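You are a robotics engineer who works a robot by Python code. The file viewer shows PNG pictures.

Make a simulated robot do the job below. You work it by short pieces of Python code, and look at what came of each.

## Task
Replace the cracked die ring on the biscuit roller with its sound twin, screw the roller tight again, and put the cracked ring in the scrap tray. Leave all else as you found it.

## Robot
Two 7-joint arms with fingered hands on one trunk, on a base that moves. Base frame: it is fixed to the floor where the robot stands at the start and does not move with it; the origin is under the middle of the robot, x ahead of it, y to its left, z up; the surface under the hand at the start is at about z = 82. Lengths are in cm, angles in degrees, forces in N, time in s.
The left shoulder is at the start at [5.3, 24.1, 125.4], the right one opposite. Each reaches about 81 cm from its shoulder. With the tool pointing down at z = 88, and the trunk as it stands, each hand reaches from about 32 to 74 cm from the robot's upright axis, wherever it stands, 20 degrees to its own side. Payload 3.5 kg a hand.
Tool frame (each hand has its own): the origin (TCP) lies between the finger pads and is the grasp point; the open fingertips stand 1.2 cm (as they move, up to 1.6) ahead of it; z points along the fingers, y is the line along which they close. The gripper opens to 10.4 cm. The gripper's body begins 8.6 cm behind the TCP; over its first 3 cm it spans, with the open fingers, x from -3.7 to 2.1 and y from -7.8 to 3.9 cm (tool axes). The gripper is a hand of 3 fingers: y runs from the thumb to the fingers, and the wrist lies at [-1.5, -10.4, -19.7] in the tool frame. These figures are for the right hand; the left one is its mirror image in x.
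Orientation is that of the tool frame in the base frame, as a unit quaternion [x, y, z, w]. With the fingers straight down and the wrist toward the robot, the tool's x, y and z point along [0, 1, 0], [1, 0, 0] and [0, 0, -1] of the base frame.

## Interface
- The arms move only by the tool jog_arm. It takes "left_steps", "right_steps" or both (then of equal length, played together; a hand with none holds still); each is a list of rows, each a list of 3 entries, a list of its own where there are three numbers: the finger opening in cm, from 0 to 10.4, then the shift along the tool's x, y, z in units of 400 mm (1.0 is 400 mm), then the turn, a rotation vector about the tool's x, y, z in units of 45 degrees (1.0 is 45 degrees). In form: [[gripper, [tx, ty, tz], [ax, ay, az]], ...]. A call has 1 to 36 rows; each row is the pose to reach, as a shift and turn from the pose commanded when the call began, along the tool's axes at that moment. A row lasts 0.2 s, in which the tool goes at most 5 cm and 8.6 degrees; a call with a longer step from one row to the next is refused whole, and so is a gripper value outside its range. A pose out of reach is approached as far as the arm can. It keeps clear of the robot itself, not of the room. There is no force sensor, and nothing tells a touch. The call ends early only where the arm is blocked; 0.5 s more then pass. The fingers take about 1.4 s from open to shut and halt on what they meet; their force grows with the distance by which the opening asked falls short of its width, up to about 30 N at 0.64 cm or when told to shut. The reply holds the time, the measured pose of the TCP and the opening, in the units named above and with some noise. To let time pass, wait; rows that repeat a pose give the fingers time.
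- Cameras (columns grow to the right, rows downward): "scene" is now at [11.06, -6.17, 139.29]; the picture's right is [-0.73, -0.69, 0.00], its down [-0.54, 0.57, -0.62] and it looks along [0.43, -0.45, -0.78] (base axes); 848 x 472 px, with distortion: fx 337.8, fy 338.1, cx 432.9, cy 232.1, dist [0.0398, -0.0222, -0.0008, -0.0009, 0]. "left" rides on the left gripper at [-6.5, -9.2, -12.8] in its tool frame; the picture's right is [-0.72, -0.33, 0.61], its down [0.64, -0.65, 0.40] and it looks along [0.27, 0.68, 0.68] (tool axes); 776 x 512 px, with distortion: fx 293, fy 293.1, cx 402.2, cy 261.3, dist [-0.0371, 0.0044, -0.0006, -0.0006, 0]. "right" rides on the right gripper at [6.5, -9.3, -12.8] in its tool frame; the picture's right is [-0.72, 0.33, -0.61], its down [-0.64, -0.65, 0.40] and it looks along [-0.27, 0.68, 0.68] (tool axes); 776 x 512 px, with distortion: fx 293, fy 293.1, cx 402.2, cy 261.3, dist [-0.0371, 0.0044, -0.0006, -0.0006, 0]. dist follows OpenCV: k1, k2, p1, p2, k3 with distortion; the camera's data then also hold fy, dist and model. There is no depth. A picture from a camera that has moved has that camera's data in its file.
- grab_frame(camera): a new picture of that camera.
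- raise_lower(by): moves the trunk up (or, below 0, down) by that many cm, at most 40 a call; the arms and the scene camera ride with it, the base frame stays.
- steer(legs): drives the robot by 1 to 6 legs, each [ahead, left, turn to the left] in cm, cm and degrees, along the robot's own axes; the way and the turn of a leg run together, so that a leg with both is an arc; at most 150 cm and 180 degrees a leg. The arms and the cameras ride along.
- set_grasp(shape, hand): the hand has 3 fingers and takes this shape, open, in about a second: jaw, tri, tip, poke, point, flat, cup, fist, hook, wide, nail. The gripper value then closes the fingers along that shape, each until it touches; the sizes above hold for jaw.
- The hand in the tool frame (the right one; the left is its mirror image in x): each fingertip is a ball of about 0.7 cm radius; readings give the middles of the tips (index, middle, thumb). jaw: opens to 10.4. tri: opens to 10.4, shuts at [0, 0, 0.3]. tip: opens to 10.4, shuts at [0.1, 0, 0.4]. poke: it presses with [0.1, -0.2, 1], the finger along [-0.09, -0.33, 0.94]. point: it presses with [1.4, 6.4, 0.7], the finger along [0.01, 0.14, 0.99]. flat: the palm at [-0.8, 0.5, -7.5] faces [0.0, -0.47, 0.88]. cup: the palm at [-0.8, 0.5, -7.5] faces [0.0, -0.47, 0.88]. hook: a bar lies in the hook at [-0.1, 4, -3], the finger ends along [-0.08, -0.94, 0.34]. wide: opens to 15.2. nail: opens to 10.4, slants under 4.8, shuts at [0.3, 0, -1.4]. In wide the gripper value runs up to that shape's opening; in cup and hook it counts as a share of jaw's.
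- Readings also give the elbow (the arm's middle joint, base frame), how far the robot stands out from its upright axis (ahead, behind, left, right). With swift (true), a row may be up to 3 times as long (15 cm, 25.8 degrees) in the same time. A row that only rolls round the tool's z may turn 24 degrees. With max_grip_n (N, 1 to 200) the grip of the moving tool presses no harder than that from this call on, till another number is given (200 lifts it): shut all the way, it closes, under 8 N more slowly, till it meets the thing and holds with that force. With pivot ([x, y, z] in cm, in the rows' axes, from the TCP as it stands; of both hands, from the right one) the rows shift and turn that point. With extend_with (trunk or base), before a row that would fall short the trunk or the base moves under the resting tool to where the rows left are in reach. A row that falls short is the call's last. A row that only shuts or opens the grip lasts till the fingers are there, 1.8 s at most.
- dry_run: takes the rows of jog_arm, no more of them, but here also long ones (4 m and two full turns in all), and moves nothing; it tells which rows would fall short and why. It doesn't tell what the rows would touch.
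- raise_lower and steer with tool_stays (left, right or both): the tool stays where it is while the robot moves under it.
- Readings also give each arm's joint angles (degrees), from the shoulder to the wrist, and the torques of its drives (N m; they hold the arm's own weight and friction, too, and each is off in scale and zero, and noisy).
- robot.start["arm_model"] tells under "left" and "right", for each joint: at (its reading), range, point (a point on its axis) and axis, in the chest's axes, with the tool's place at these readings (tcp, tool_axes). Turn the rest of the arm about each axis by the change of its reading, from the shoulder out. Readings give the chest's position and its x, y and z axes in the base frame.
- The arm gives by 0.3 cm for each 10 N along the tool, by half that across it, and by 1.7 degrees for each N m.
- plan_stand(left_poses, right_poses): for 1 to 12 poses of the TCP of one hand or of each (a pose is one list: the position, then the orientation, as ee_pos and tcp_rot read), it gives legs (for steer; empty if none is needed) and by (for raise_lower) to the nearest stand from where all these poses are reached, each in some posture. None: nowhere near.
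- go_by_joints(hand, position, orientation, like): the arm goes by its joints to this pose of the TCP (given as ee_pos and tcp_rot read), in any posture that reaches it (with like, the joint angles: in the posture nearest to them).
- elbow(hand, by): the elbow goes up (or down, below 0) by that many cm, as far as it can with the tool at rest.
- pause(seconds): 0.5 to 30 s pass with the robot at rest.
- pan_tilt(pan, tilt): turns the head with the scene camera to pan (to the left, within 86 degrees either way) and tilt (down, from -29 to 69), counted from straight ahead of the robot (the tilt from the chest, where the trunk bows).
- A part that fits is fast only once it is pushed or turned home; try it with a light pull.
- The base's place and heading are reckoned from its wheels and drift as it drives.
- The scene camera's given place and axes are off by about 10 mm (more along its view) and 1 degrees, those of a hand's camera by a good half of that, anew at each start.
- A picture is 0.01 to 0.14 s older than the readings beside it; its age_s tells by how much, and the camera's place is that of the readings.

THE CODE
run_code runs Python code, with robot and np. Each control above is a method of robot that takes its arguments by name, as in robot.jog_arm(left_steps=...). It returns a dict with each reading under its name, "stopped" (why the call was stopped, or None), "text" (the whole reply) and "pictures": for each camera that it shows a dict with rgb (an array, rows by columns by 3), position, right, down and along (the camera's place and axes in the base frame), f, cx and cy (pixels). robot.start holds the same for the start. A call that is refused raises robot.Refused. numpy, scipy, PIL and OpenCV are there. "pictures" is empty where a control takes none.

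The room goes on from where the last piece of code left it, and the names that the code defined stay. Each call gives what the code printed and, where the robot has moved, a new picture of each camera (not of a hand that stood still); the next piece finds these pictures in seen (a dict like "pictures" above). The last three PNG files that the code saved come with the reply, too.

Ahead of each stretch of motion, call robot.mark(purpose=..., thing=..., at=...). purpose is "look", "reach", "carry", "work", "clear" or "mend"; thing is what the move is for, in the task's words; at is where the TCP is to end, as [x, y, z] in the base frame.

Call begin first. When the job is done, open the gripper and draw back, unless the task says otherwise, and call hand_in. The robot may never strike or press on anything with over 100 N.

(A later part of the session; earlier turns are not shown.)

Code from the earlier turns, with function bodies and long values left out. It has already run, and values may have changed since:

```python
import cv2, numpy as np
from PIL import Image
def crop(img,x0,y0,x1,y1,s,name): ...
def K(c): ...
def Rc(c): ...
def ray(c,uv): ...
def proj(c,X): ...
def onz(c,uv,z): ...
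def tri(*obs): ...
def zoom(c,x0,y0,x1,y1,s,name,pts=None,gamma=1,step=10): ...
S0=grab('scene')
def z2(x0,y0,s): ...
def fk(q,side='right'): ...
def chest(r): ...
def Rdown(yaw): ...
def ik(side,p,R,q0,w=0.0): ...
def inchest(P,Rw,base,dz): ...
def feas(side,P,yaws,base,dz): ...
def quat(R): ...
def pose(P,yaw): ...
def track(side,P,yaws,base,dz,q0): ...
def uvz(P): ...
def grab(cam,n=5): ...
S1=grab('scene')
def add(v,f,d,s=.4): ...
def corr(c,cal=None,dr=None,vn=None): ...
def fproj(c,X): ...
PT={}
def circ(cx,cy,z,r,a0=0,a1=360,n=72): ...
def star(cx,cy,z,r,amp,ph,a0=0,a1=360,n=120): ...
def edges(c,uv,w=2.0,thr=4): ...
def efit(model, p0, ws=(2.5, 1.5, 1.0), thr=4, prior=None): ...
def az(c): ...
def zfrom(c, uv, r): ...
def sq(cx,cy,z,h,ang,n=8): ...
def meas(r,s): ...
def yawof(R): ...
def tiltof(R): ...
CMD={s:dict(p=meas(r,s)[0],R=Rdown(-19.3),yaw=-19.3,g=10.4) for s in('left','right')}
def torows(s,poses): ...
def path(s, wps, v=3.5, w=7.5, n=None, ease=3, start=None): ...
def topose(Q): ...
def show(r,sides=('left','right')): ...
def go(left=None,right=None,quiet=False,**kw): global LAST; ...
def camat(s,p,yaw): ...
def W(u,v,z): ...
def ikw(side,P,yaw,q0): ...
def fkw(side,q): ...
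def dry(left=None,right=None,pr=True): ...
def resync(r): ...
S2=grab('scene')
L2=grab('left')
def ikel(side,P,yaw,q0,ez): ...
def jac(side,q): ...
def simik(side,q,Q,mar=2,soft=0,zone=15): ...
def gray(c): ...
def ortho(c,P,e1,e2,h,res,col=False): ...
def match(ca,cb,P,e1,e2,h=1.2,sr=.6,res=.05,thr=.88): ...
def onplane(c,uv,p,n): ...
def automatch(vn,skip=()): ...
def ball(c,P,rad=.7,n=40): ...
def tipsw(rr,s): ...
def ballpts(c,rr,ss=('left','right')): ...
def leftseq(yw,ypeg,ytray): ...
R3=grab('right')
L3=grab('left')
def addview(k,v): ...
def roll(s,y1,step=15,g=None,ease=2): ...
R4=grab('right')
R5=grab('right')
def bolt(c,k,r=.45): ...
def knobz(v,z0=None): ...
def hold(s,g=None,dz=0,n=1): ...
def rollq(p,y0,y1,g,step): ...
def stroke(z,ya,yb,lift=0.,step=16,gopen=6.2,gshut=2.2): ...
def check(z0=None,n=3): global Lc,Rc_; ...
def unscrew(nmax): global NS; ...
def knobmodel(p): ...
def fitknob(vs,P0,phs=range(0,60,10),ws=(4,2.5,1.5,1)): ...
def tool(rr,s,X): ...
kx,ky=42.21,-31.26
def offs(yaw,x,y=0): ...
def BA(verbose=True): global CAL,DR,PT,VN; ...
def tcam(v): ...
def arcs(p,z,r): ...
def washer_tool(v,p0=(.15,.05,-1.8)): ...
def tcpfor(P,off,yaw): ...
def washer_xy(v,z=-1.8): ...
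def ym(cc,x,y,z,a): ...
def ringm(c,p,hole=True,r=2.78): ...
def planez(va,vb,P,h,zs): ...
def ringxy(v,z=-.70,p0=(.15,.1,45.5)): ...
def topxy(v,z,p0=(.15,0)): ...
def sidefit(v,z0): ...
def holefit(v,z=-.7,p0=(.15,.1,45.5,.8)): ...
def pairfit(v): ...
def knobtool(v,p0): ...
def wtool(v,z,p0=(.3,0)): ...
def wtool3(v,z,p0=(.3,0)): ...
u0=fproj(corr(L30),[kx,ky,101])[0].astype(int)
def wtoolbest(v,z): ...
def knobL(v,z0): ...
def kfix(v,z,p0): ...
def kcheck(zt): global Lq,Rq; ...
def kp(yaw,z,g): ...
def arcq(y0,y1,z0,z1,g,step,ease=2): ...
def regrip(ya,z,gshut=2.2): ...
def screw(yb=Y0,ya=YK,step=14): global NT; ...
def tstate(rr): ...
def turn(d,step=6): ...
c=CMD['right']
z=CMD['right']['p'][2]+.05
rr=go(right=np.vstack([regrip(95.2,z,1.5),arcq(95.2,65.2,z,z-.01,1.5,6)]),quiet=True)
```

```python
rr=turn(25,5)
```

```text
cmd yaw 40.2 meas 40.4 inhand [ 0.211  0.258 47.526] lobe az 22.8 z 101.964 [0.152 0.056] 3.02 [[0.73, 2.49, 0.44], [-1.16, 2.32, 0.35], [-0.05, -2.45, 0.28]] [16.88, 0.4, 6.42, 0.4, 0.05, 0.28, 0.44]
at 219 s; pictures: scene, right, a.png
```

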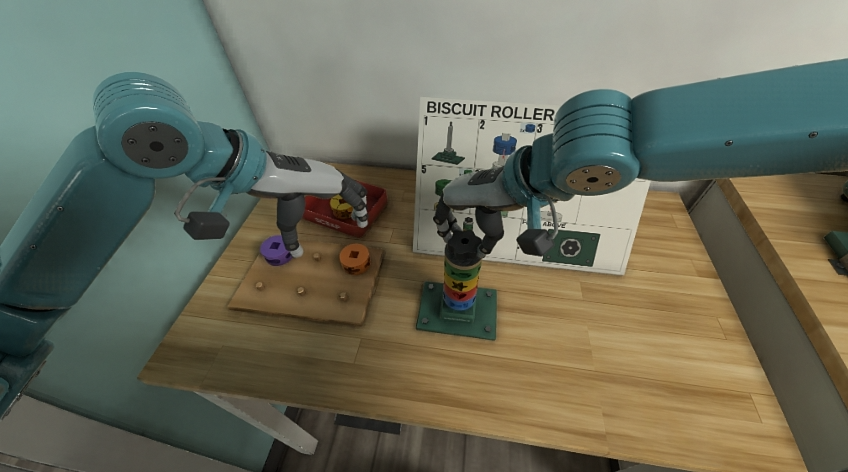

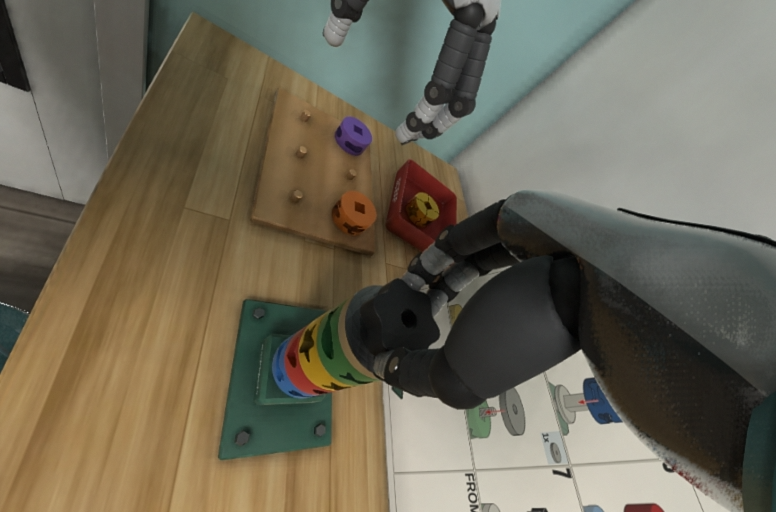

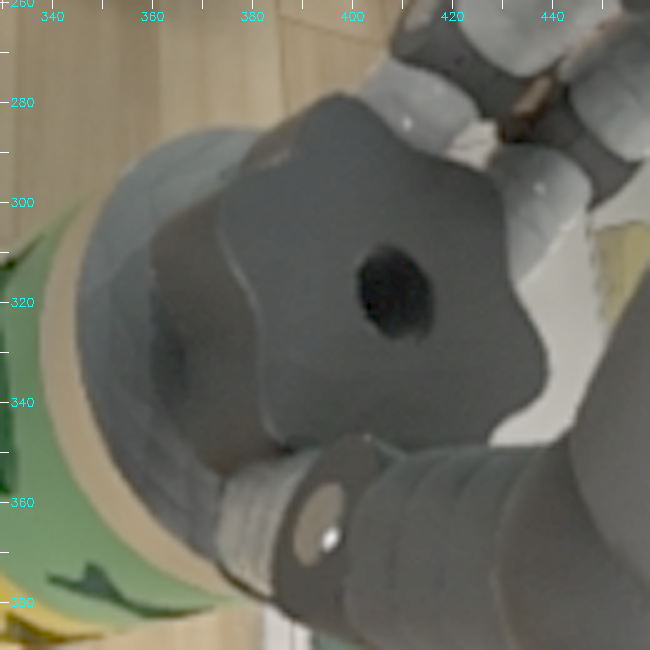

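```python
rr=turn(25,5)
```

```text
cmd yaw 15.2 meas 15.4 inhand [ 0.309  0.277 48.318] lobe az 57.1 z 101.947 [0.299 0.204] 3.02 [[0.73, 2.49, 0.44], [-1.17, 2.18, 0.35], [0.1, -2.37, 0.33]] [17.47, 1.57, 5.95, -1.55, -0.31, -0.76, 0.33]
at 221 s; pictures: scene, right, a.png
```

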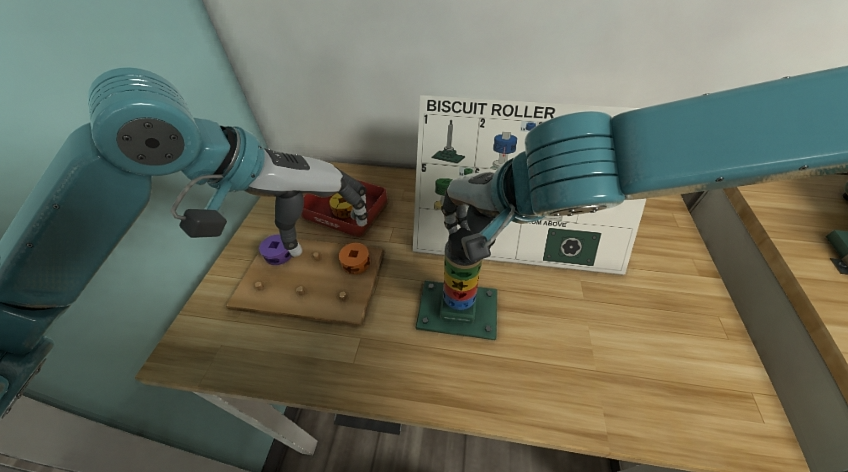

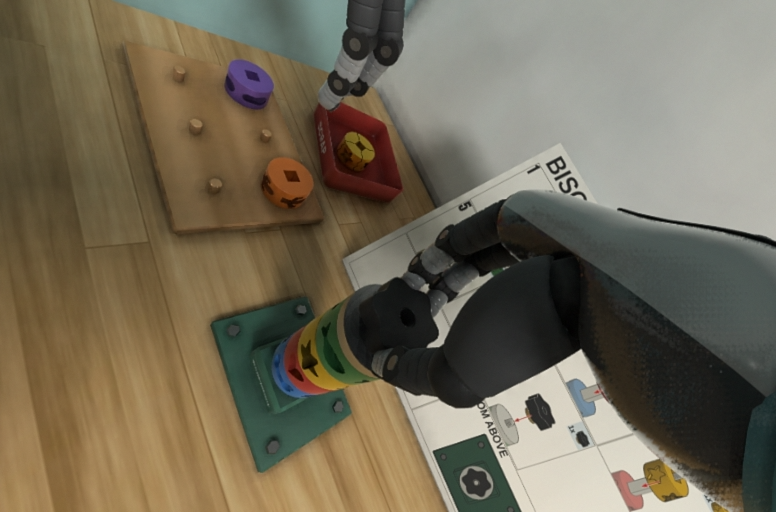

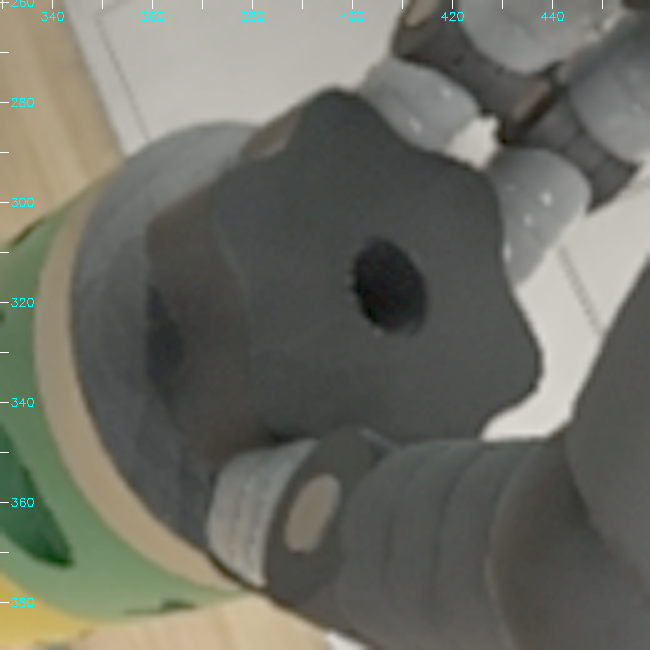

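```python
def sep(v,zk=-.3):
    kf=min((kfix(v,zk,[x,.1,ph]) for ph in range(0,60,10) for x in(0,.45)),key=lambda r:(r[1]+.02)/r[2])
    c=tcam(v);best=min((efit(lambda p:[(c,circ(p[0],p[1],p[2],2.785,-110,60,n=80)),(c,circ(p[0],p[1],p[2]+.87,2.785,-100,-10,n=50))],[kf[0][0],kf[0][1],zk+d],ws=(3,2,1),prior=[30,30,0]) for d in(2.0,2.2,2.4)),key=lambda r:(r[1]+.02)/r[2])
    return round(best[0][2]-zk,3),best[0][:2]-kf[0][:2],kf[1:],best[1:]
print('tight at start',sep(R3),sep(R4),'half turn loose',sep(R5));print('now',sep(grab('right')))
rr=turn(33,5);print('now',sep(grab('right')))
```

```text
tight at start (np.float64(2.216), array([-0.03 ,  0.034]), (np.float64(0.25), 147), (np.float64(0.18), 123)) (np.float64(2.159), array([-0.008,  0.014]), (np.float64(0.21), 150), (np.float64(0.19), 130)) half turn loose (np.float64(2.264), array([-0.027,  0.046]), (np.float64(0.23), 146), (np.float64(0.09), 131))
now (np.float64(2.089), array([ 0.062, -0.063]), (np.float64(0.16), 151), (np.float64(0.1), 127))
cmd yaw -17.8 meas -17.1 inhand [ 0.303  0.258 47.144] lobe az 25.8 z 101.957 [0.253 0.044] 3.03 [[0.56, 2.54, 0.35], [-1.12, 2.25, 0.25], [-0.01, -2.33, 0.32]] [16.93, 1.77, 5.81, -0.62, 0.07, -1.37, 0.38]
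now (np.float64(2.093), array([ 0.055, -0.065]), (np.float64(0.2), 162), (np.float64(0.15), 131))
at 223 s; pictures: scene, right, a.png
```

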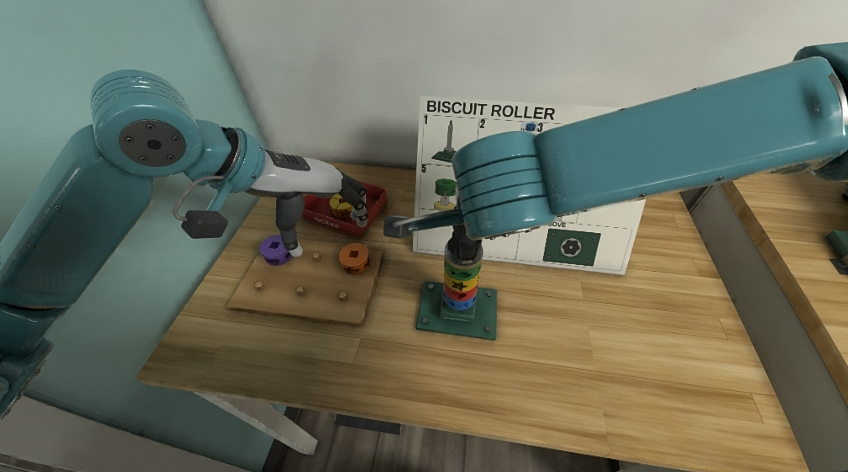

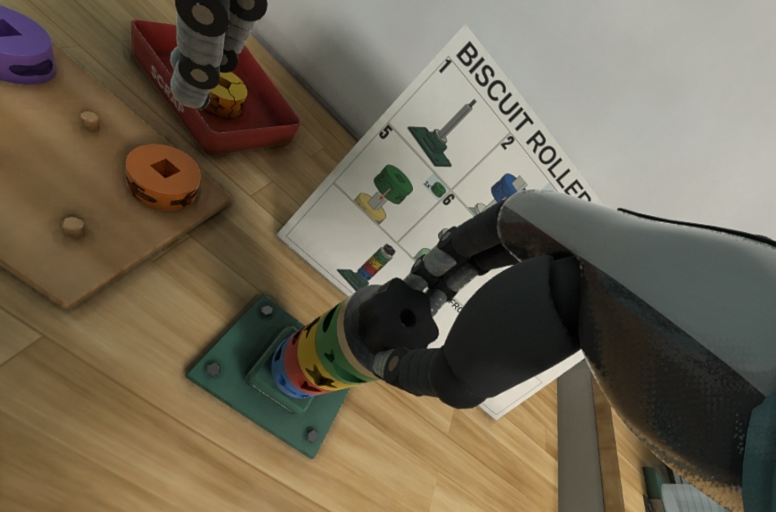

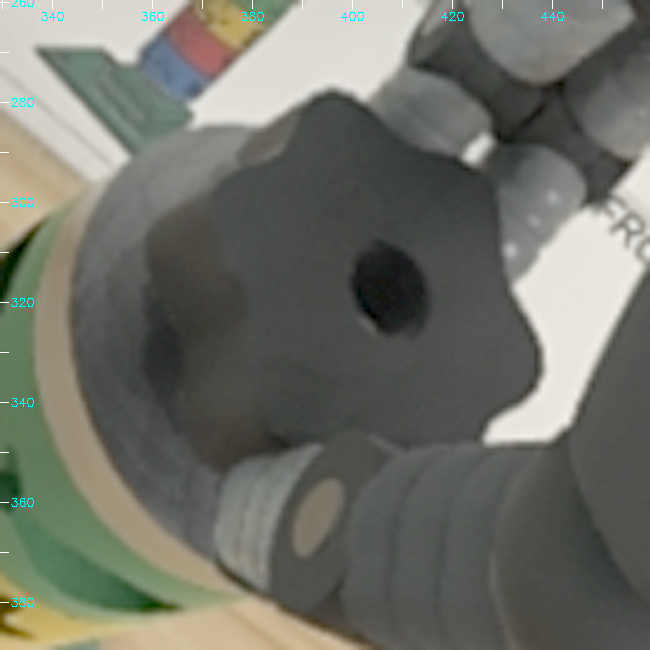

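```python
z=CMD['right']['p'][2]
A=regrip(102.2,z,1.5)
robot.mark(purpose="work",thing="star knob: tighten",at=A[-1,:3].tolist())
rr=go(right=A[:-1]);
Sn=grab('scene',8);Ln=grab('left',5);Rn=grab('right',5)
def sceneH(v):
    c=corr(v);a=np.degrees(np.arctan2(*(c['position'][:2]-[kx,ky])[::-1]))
    ref=min((efit(lambda p:[(c,circ(p[0],p[1],99.78+dz,2.785,a-60,a+60,40)) for dz in(0,-.88)],[kx+dx,ky+dy],ws=(2,1,1)) for dx in(-.15,.15) for dy in(-.15,.15)),key=lambda r:(r[1]+.02)/r[2])
    e1=np.array([-np.sin(np.radians(a)),np.cos(np.radians(a))]);x=ref[0]
    h=efit(lambda p:[(c,circ(*(x+p[0]*e1),p[1],p[2],n=40))],[0,101.95,.52],ws=(2,1.5,1),thr=8)
    return ref,h
for v in(S0,S1,S2,Sn): print(sceneH(v))
print(knobL(Ln,101.95)[:2],knobL(L3,101.95)[:2],knobL(L2,101.95)[:2]);print(sep(Rn),kfix(Rn,-.3,[.45,.1,47]))
zoom(S2,435,220,495,290,10,'a.png',gamma=.6);zoom(Sn,435,220,495,290,10,'b.png',gamma=.6)
Image.fromarray(np.hstack([np.array(Image.open('a.png')),np.array(Image.open('b.png'))])).save('a.png')
zoom(Ln,u0[0]-60,u0[1]-60,u0[0]+60,u0[1]+60,8,'b.png',gamma=.55)
```

```text
t 226.8 stopped None base [-0.84, -17.98, -19.3] chest [2.37, -18.86, 125.63]
right [ 42.38 -31.01 101.37] d [-0.079  0.079 -0.188] yaw 102.17 tilt [0.11 0.01] gap 6.32 tips [[0.58, 3.9, 0.47], [-1.11, 3.85, 0.4], [-0.02, -4.04, 0.31]] 
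   q [91.1, 14.9, -91.7, 74.1, 121.1, -70.5, -69.3] tq [20.75, 0.16, 6.37, 0.7, 0.28, 0.36, 0.26] elbow uvz [ 40.6 -45.8 123.2]
((array([ 42.206, -31.258]), np.float64(0.1), 78), (array([  0.005, 101.942,   0.488]), np.float64(0.1), 40))
((array([ 42.212, -31.258]), np.float64(0.1), 79), (array([ -0.01 , 101.917,   0.509]), np.float64(0.09), 40))
((array([ 42.179, -31.208]), np.float64(0.1), 78), (array([ -0.004, 101.948,   0.518]), np.float64(0.1), 40))
((array([ 42.179, -31.193]), np.float64(0.11), 76), (array([  0.022, 101.927,   0.505]), np.float64(0.09), 40))
(array([ 42.296, -31.396]), (array([  0.192, 101.72 ]), np.float64(0.2), 17)) (array([ 42.191, -31.228]), (array([  0.027, 101.934]), np.float64(0.1), 38)) (array([ 42.22 , -31.243]), (array([  0.001, 101.962]), np.float64(0.15), 40))
(np.float64(1.958), array([ 0.11 , -0.151]), (np.float64(0.24), 135), (np.float64(0.11), 127)) (array([ 0.149,  0.189, 46.243]), np.float64(0.34), 127)
at 227 s; pictures: scene, right, a.png, b.png
```

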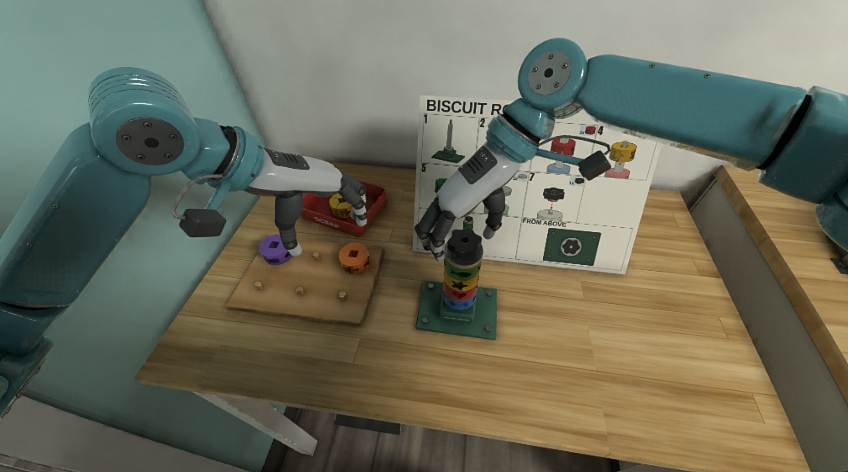

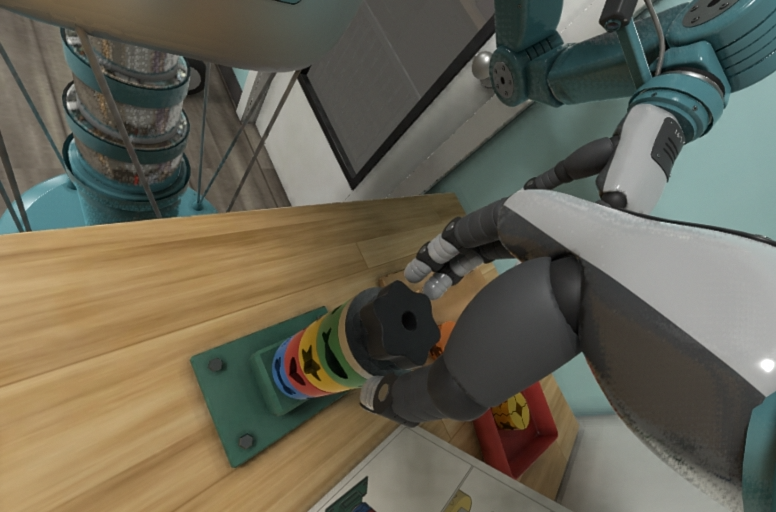

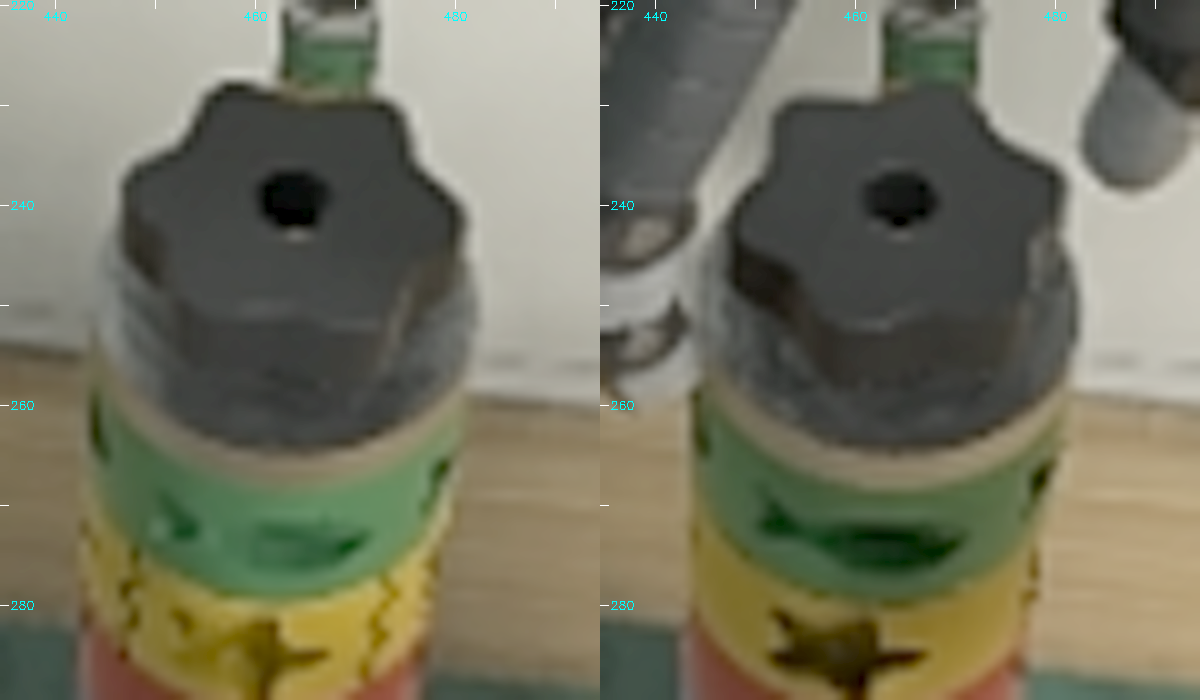

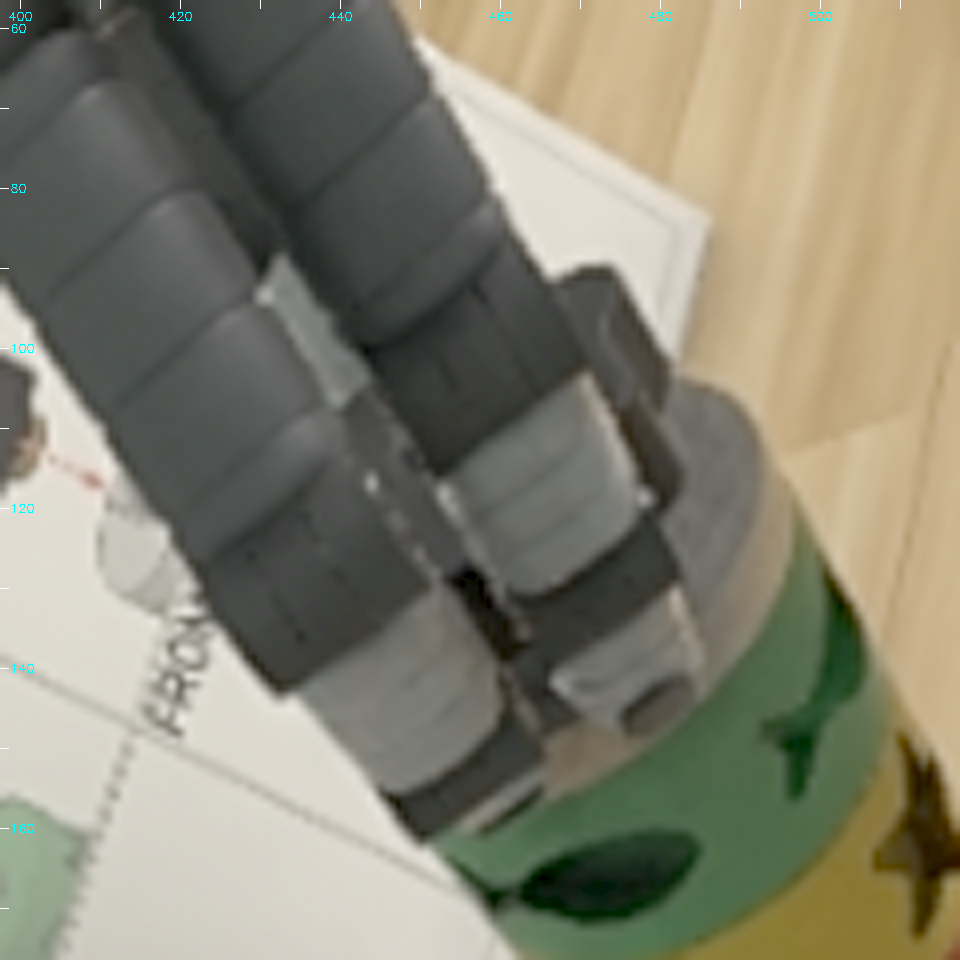

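```python
KO=np.array([.35,.12]);AXc=np.array([42.02,-31.15])
z=z+.17
rr=go(right=np.array([kp(102.2,z,5.8),kp(102.2,z,1.5)]),quiet=True)
def tstate(rr):
    Rq=grab('right',3)
    kf=min((kfix(Rq,-.35,[x,.15,ph]) for ph in range(0,60,10) for x in(.1,.5)),key=lambda r:(r[1]+.02)/r[2]);p,R=meas(rr,'right')
    print('cmd yaw %.1f meas %.1f'%(CMD['right']['yaw'],yawof(R)),'inhand',kf[0],'lobe az %.1f'%((yawof(R)+90-kf[0][2])%60),tiltof(R),rr['right_finger_gap'],rr['right_fingertips'],rr['right_joint torques'])
    zoom(Rq,330,260,460,390,5,'a.png',gamma=.5)
tstate(rr)
rr=turn(30,5)
```

```text
cmd yaw 102.2 meas 102.2 inhand [  0.28    0.095 -14.504] lobe az 26.7 [ 0.24 -0.09] 3.41 [[0.65, 2.54, 0.38], [-1.1, 2.3, 0.37], [-0.05, -2.46, 0.34]] [20.29, 0.61, 6.59, 0.82, 0.37, -0.14, 0.28]
cmd yaw 72.2 meas 73.2 inhand [ 0.149  0.131 29.577] lobe az 13.6 [ 0.113 -0.017] 3.18 [[0.93, 2.37, 0.36], [-1.13, 2.37, 0.31], [-0.51, -2.33, 0.16]] [20.05, 1.86, 7.63, -1.89, -0.05, 1.32, 0.56]
at 230 s; pictures: scene, right, a.png
```

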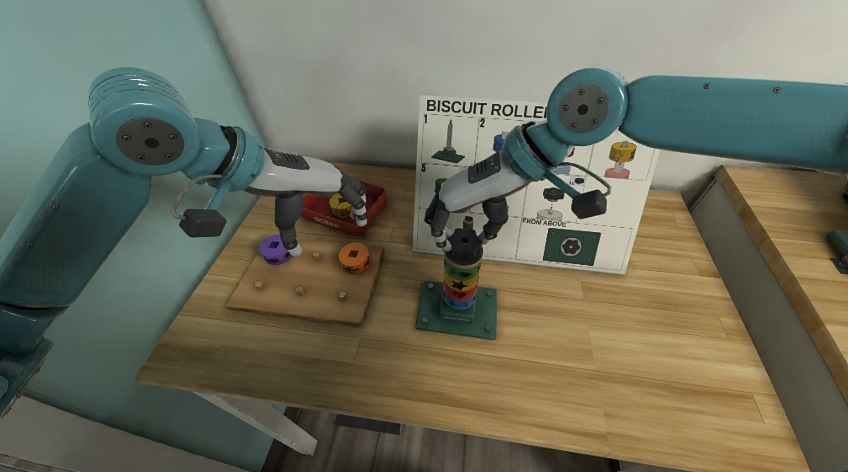

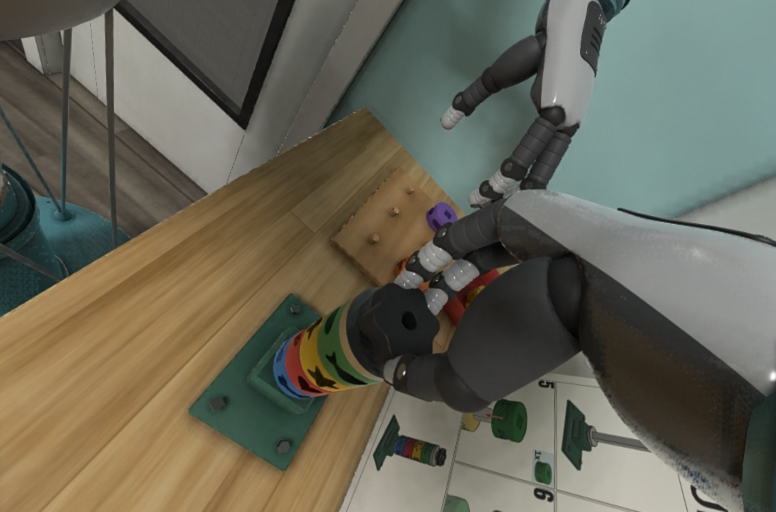

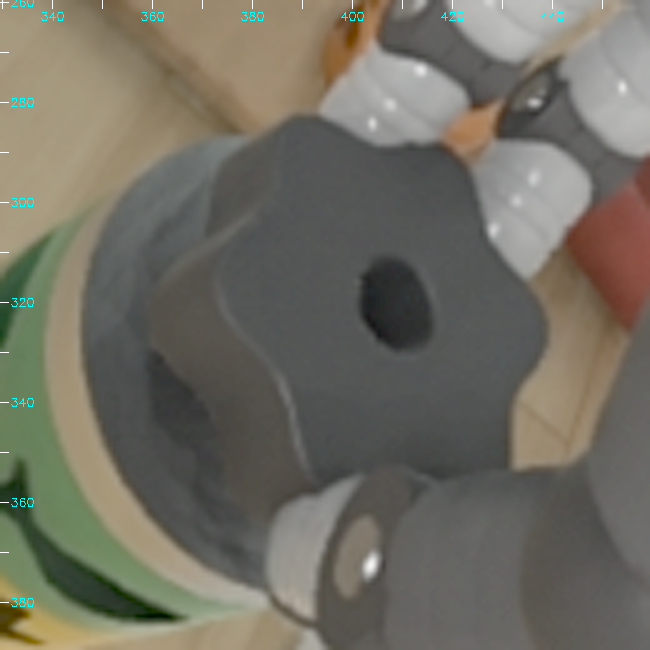

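```python
rr=turn(15,4)
```

```text
cmd yaw 57.2 meas 59.6 inhand [ 0.092  0.058 16.361] lobe az 13.3 [0.171 0.191] 2.95 [[0.92, 2.55, 0.38], [-1.09, 2.35, 0.37], [-1.08, -2.42, 0.02]] [20.39, 3.12, 7.11, -2.82, 0.08, 0.46, 1.15]
at 232 s; pictures: scene, right, a.png
```

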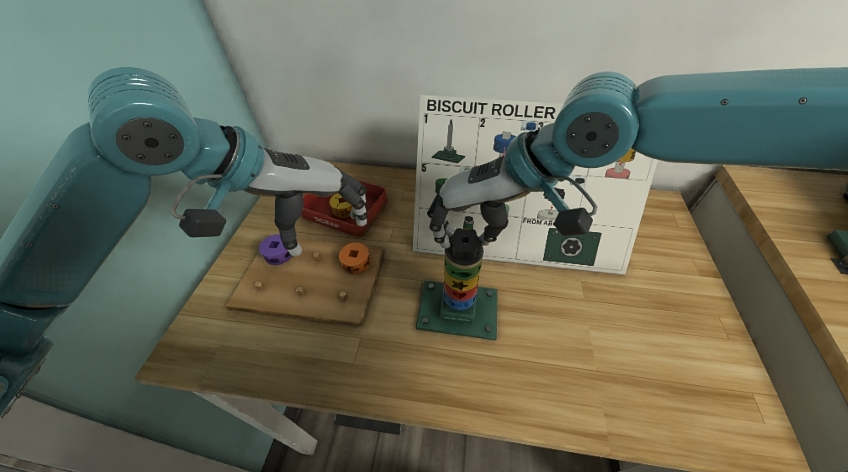

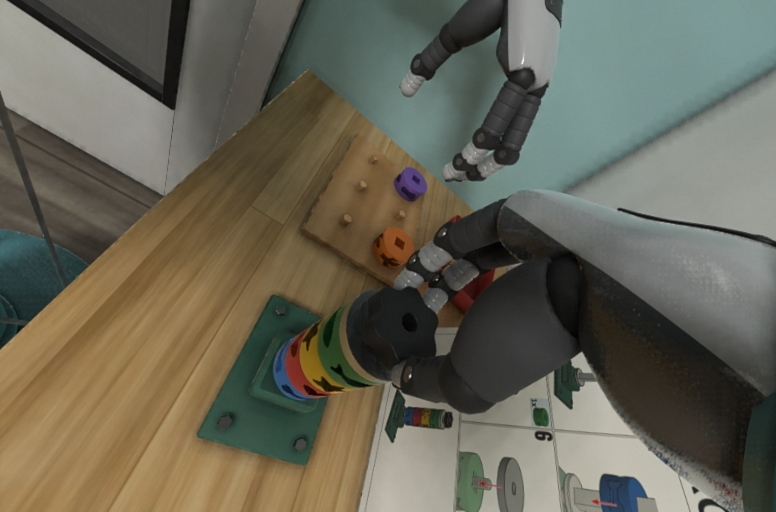

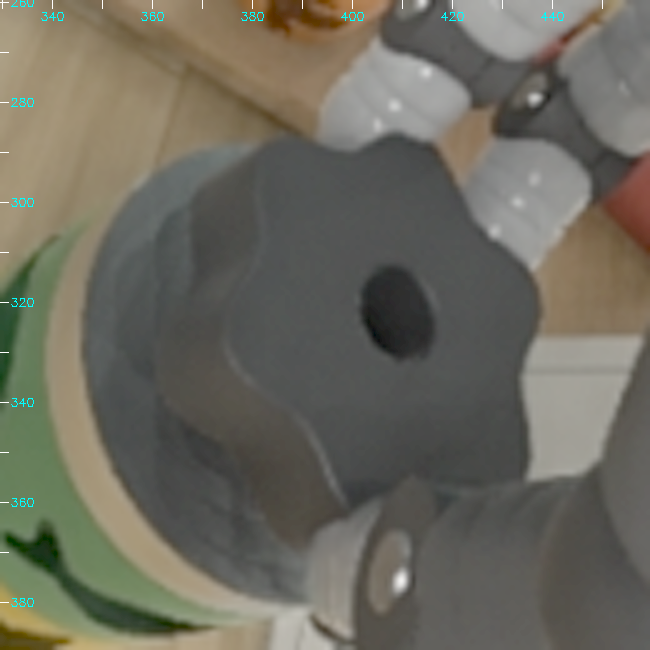

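```python
c=CMD['right'];p=c['p'].copy()
end=W(49,-32,111)
robot.mark(purpose="clear",thing="star knob of the biscuit roller",at=end)
Q0=np.array([[*p,c['yaw'],7.5]])
Q=path('right',[[p[0],p[1],105.5,c['yaw'],8],end+[40,10.4]],v=[1.8,3.5],ease=2,start=Q0[0])
Q=np.vstack([Q0,Q])
if dry(right=Q):
    rr=go(right=Q)
Sf=grab('scene',8);Lf=grab('left',5);Rf=grab('right',5)
print(sceneH(Sf),knobL(Lf,101.95)[:2],fitknob([Sf,Lf],[kx,ky,101.9]))
zoom(Sf,215,150,520,350,4,'a.png',gamma=.8)
zoom(Lf,400,70,580,280,5,'b.png',gamma=.7)
cf=corr(Sf);print([(k,(fproj(cf,PT[k])[0]).round(1)) for k in('pur','ora','p1','p2','p3')])
```

```text
every row is in reach
t 235.2 stopped None base [-0.84, -17.97, -19.3] chest [2.56, -18.77, 125.29]
right [ 35.52 -46.34 111.02] d [-0.15   0.057  0.02 ] yaw 39.95 tilt [-0.1  -0.21] gap 9.78 tips [[0.59, 5.33, 0.47], [-1.23, 5.88, 0.39], [0.02, -5.92, 0.17]] 
   q [119.3, 55.9, -107.7, 118.3, 102.2, -49.2, 1.0] tq [13.93, -0.7, 6.79, -1.1, -0.06, 0.97, 0.18] elbow uvz [ 28.3 -64.5 132.3]
((array([ 42.166, -31.197]), np.float64(0.1), 78), (array([  0.033, 101.926,   0.497]), np.float64(0.08), 40)) (array([ 42.354, -31.194]), (array([  0.03 , 101.929]), np.float64(0.11), 40)) (array([ 42.305, -31.212, 101.896,  74.654,   0.278,  -1.158]), np.float64(0.21), 274)
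[('pur', array([273.1, 243.6])), ('ora', array([352.9, 252.4])), ('p1', array([256.8, 283.1])), ('p2', array([298.8, 288.1])), ('p3', array([341.1, 293.5]))]
at 244 s; pictures: scene, right, a.png, b.png
```

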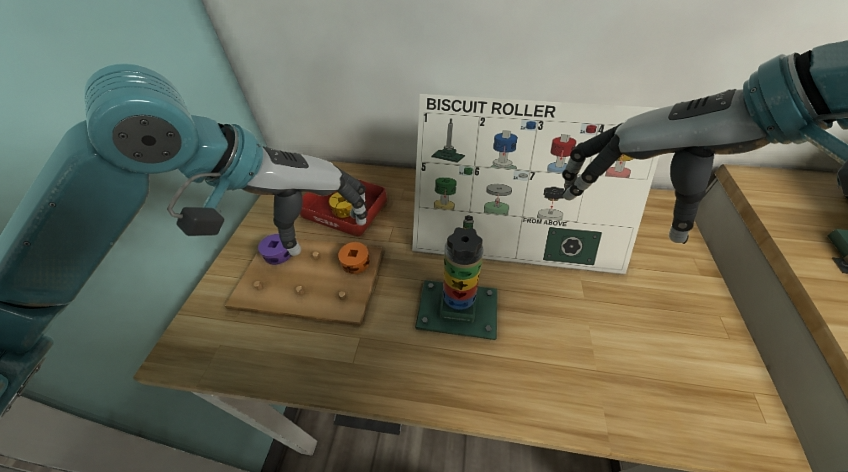

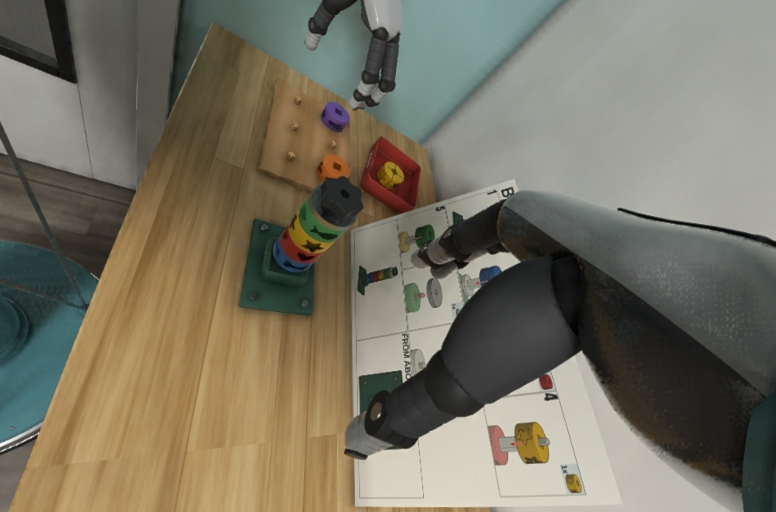

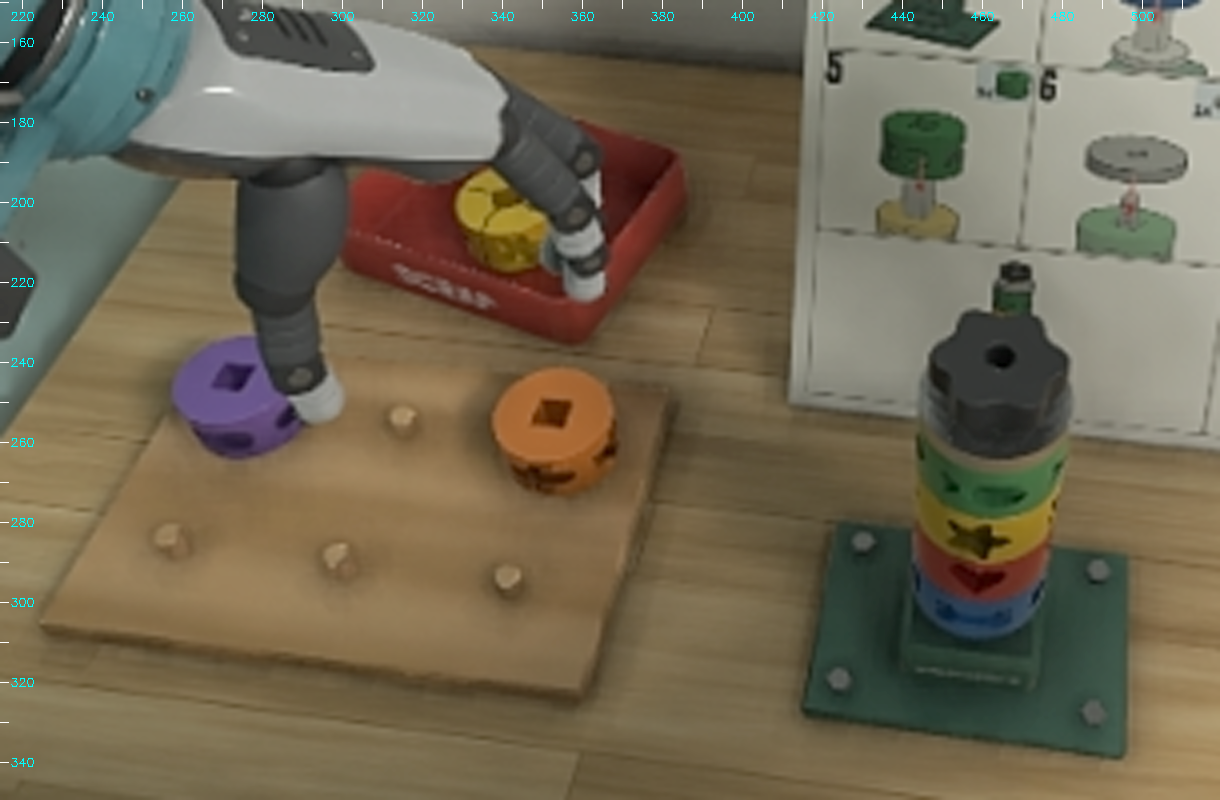

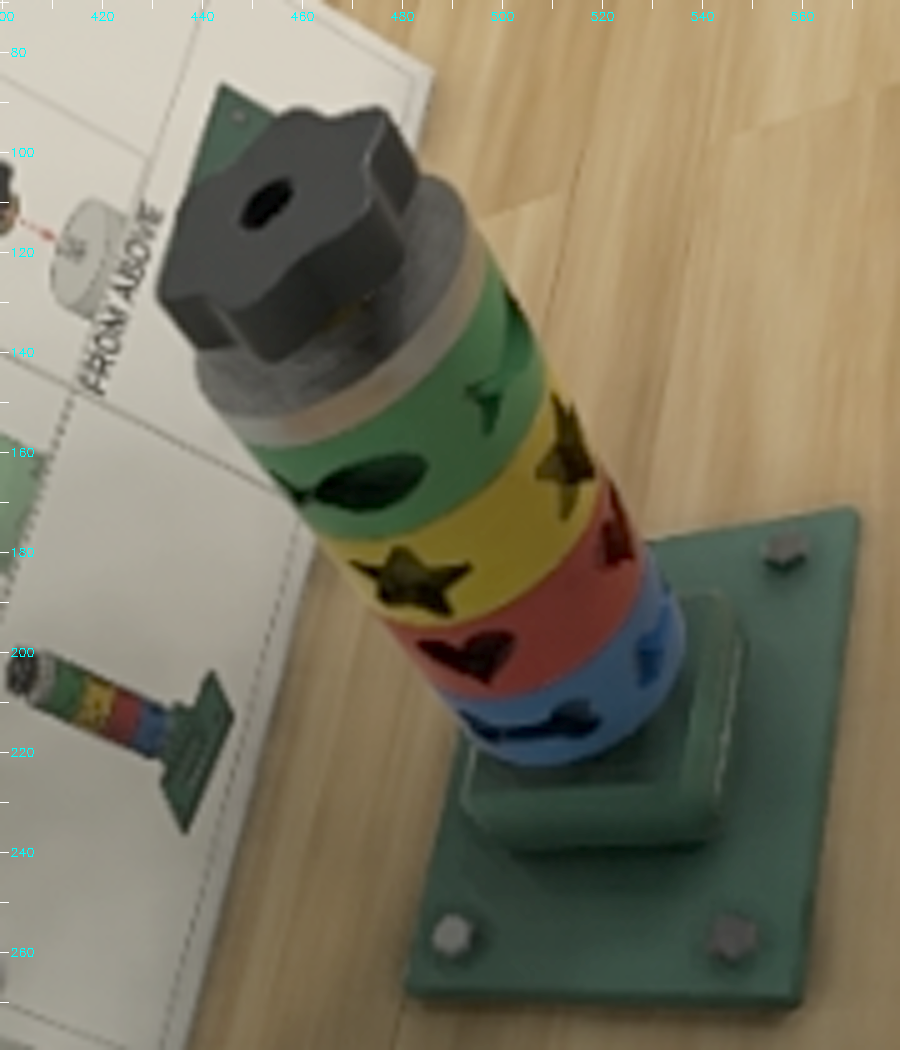

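```python
Sg=grab('scene',4);Lg=grab('left',4)
print(sceneH(Sg)[1],fitknob([Sg,Lg],[kx,ky,101.9],[14]))
print(Sg['position']-Sf['position'],np.abs(Sg['rgb'].astype(float)-Sf['rgb']).mean())
Image.fromarray(Sg['rgb']).save('a.png')
```

```text
(array([  0.032, 101.933,   0.496]), np.float64(0.09), 40) (array([ 42.31 , -31.22 , 101.89 ,  14.717,   0.265,  -1.106]), np.float64(0.21), 269)
[0.    0.001 0.   ] 0.41829146013218205
at 251 s; pictures: a.png
```

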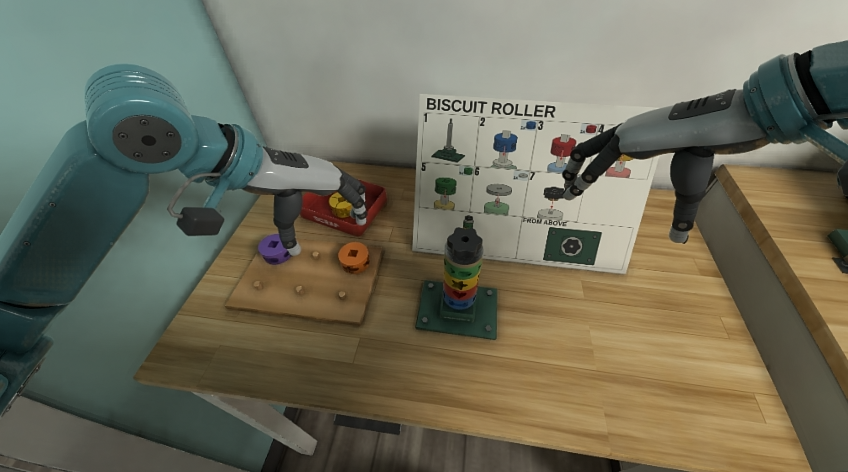

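Request:
hand_in()

```text
Handed in.
```

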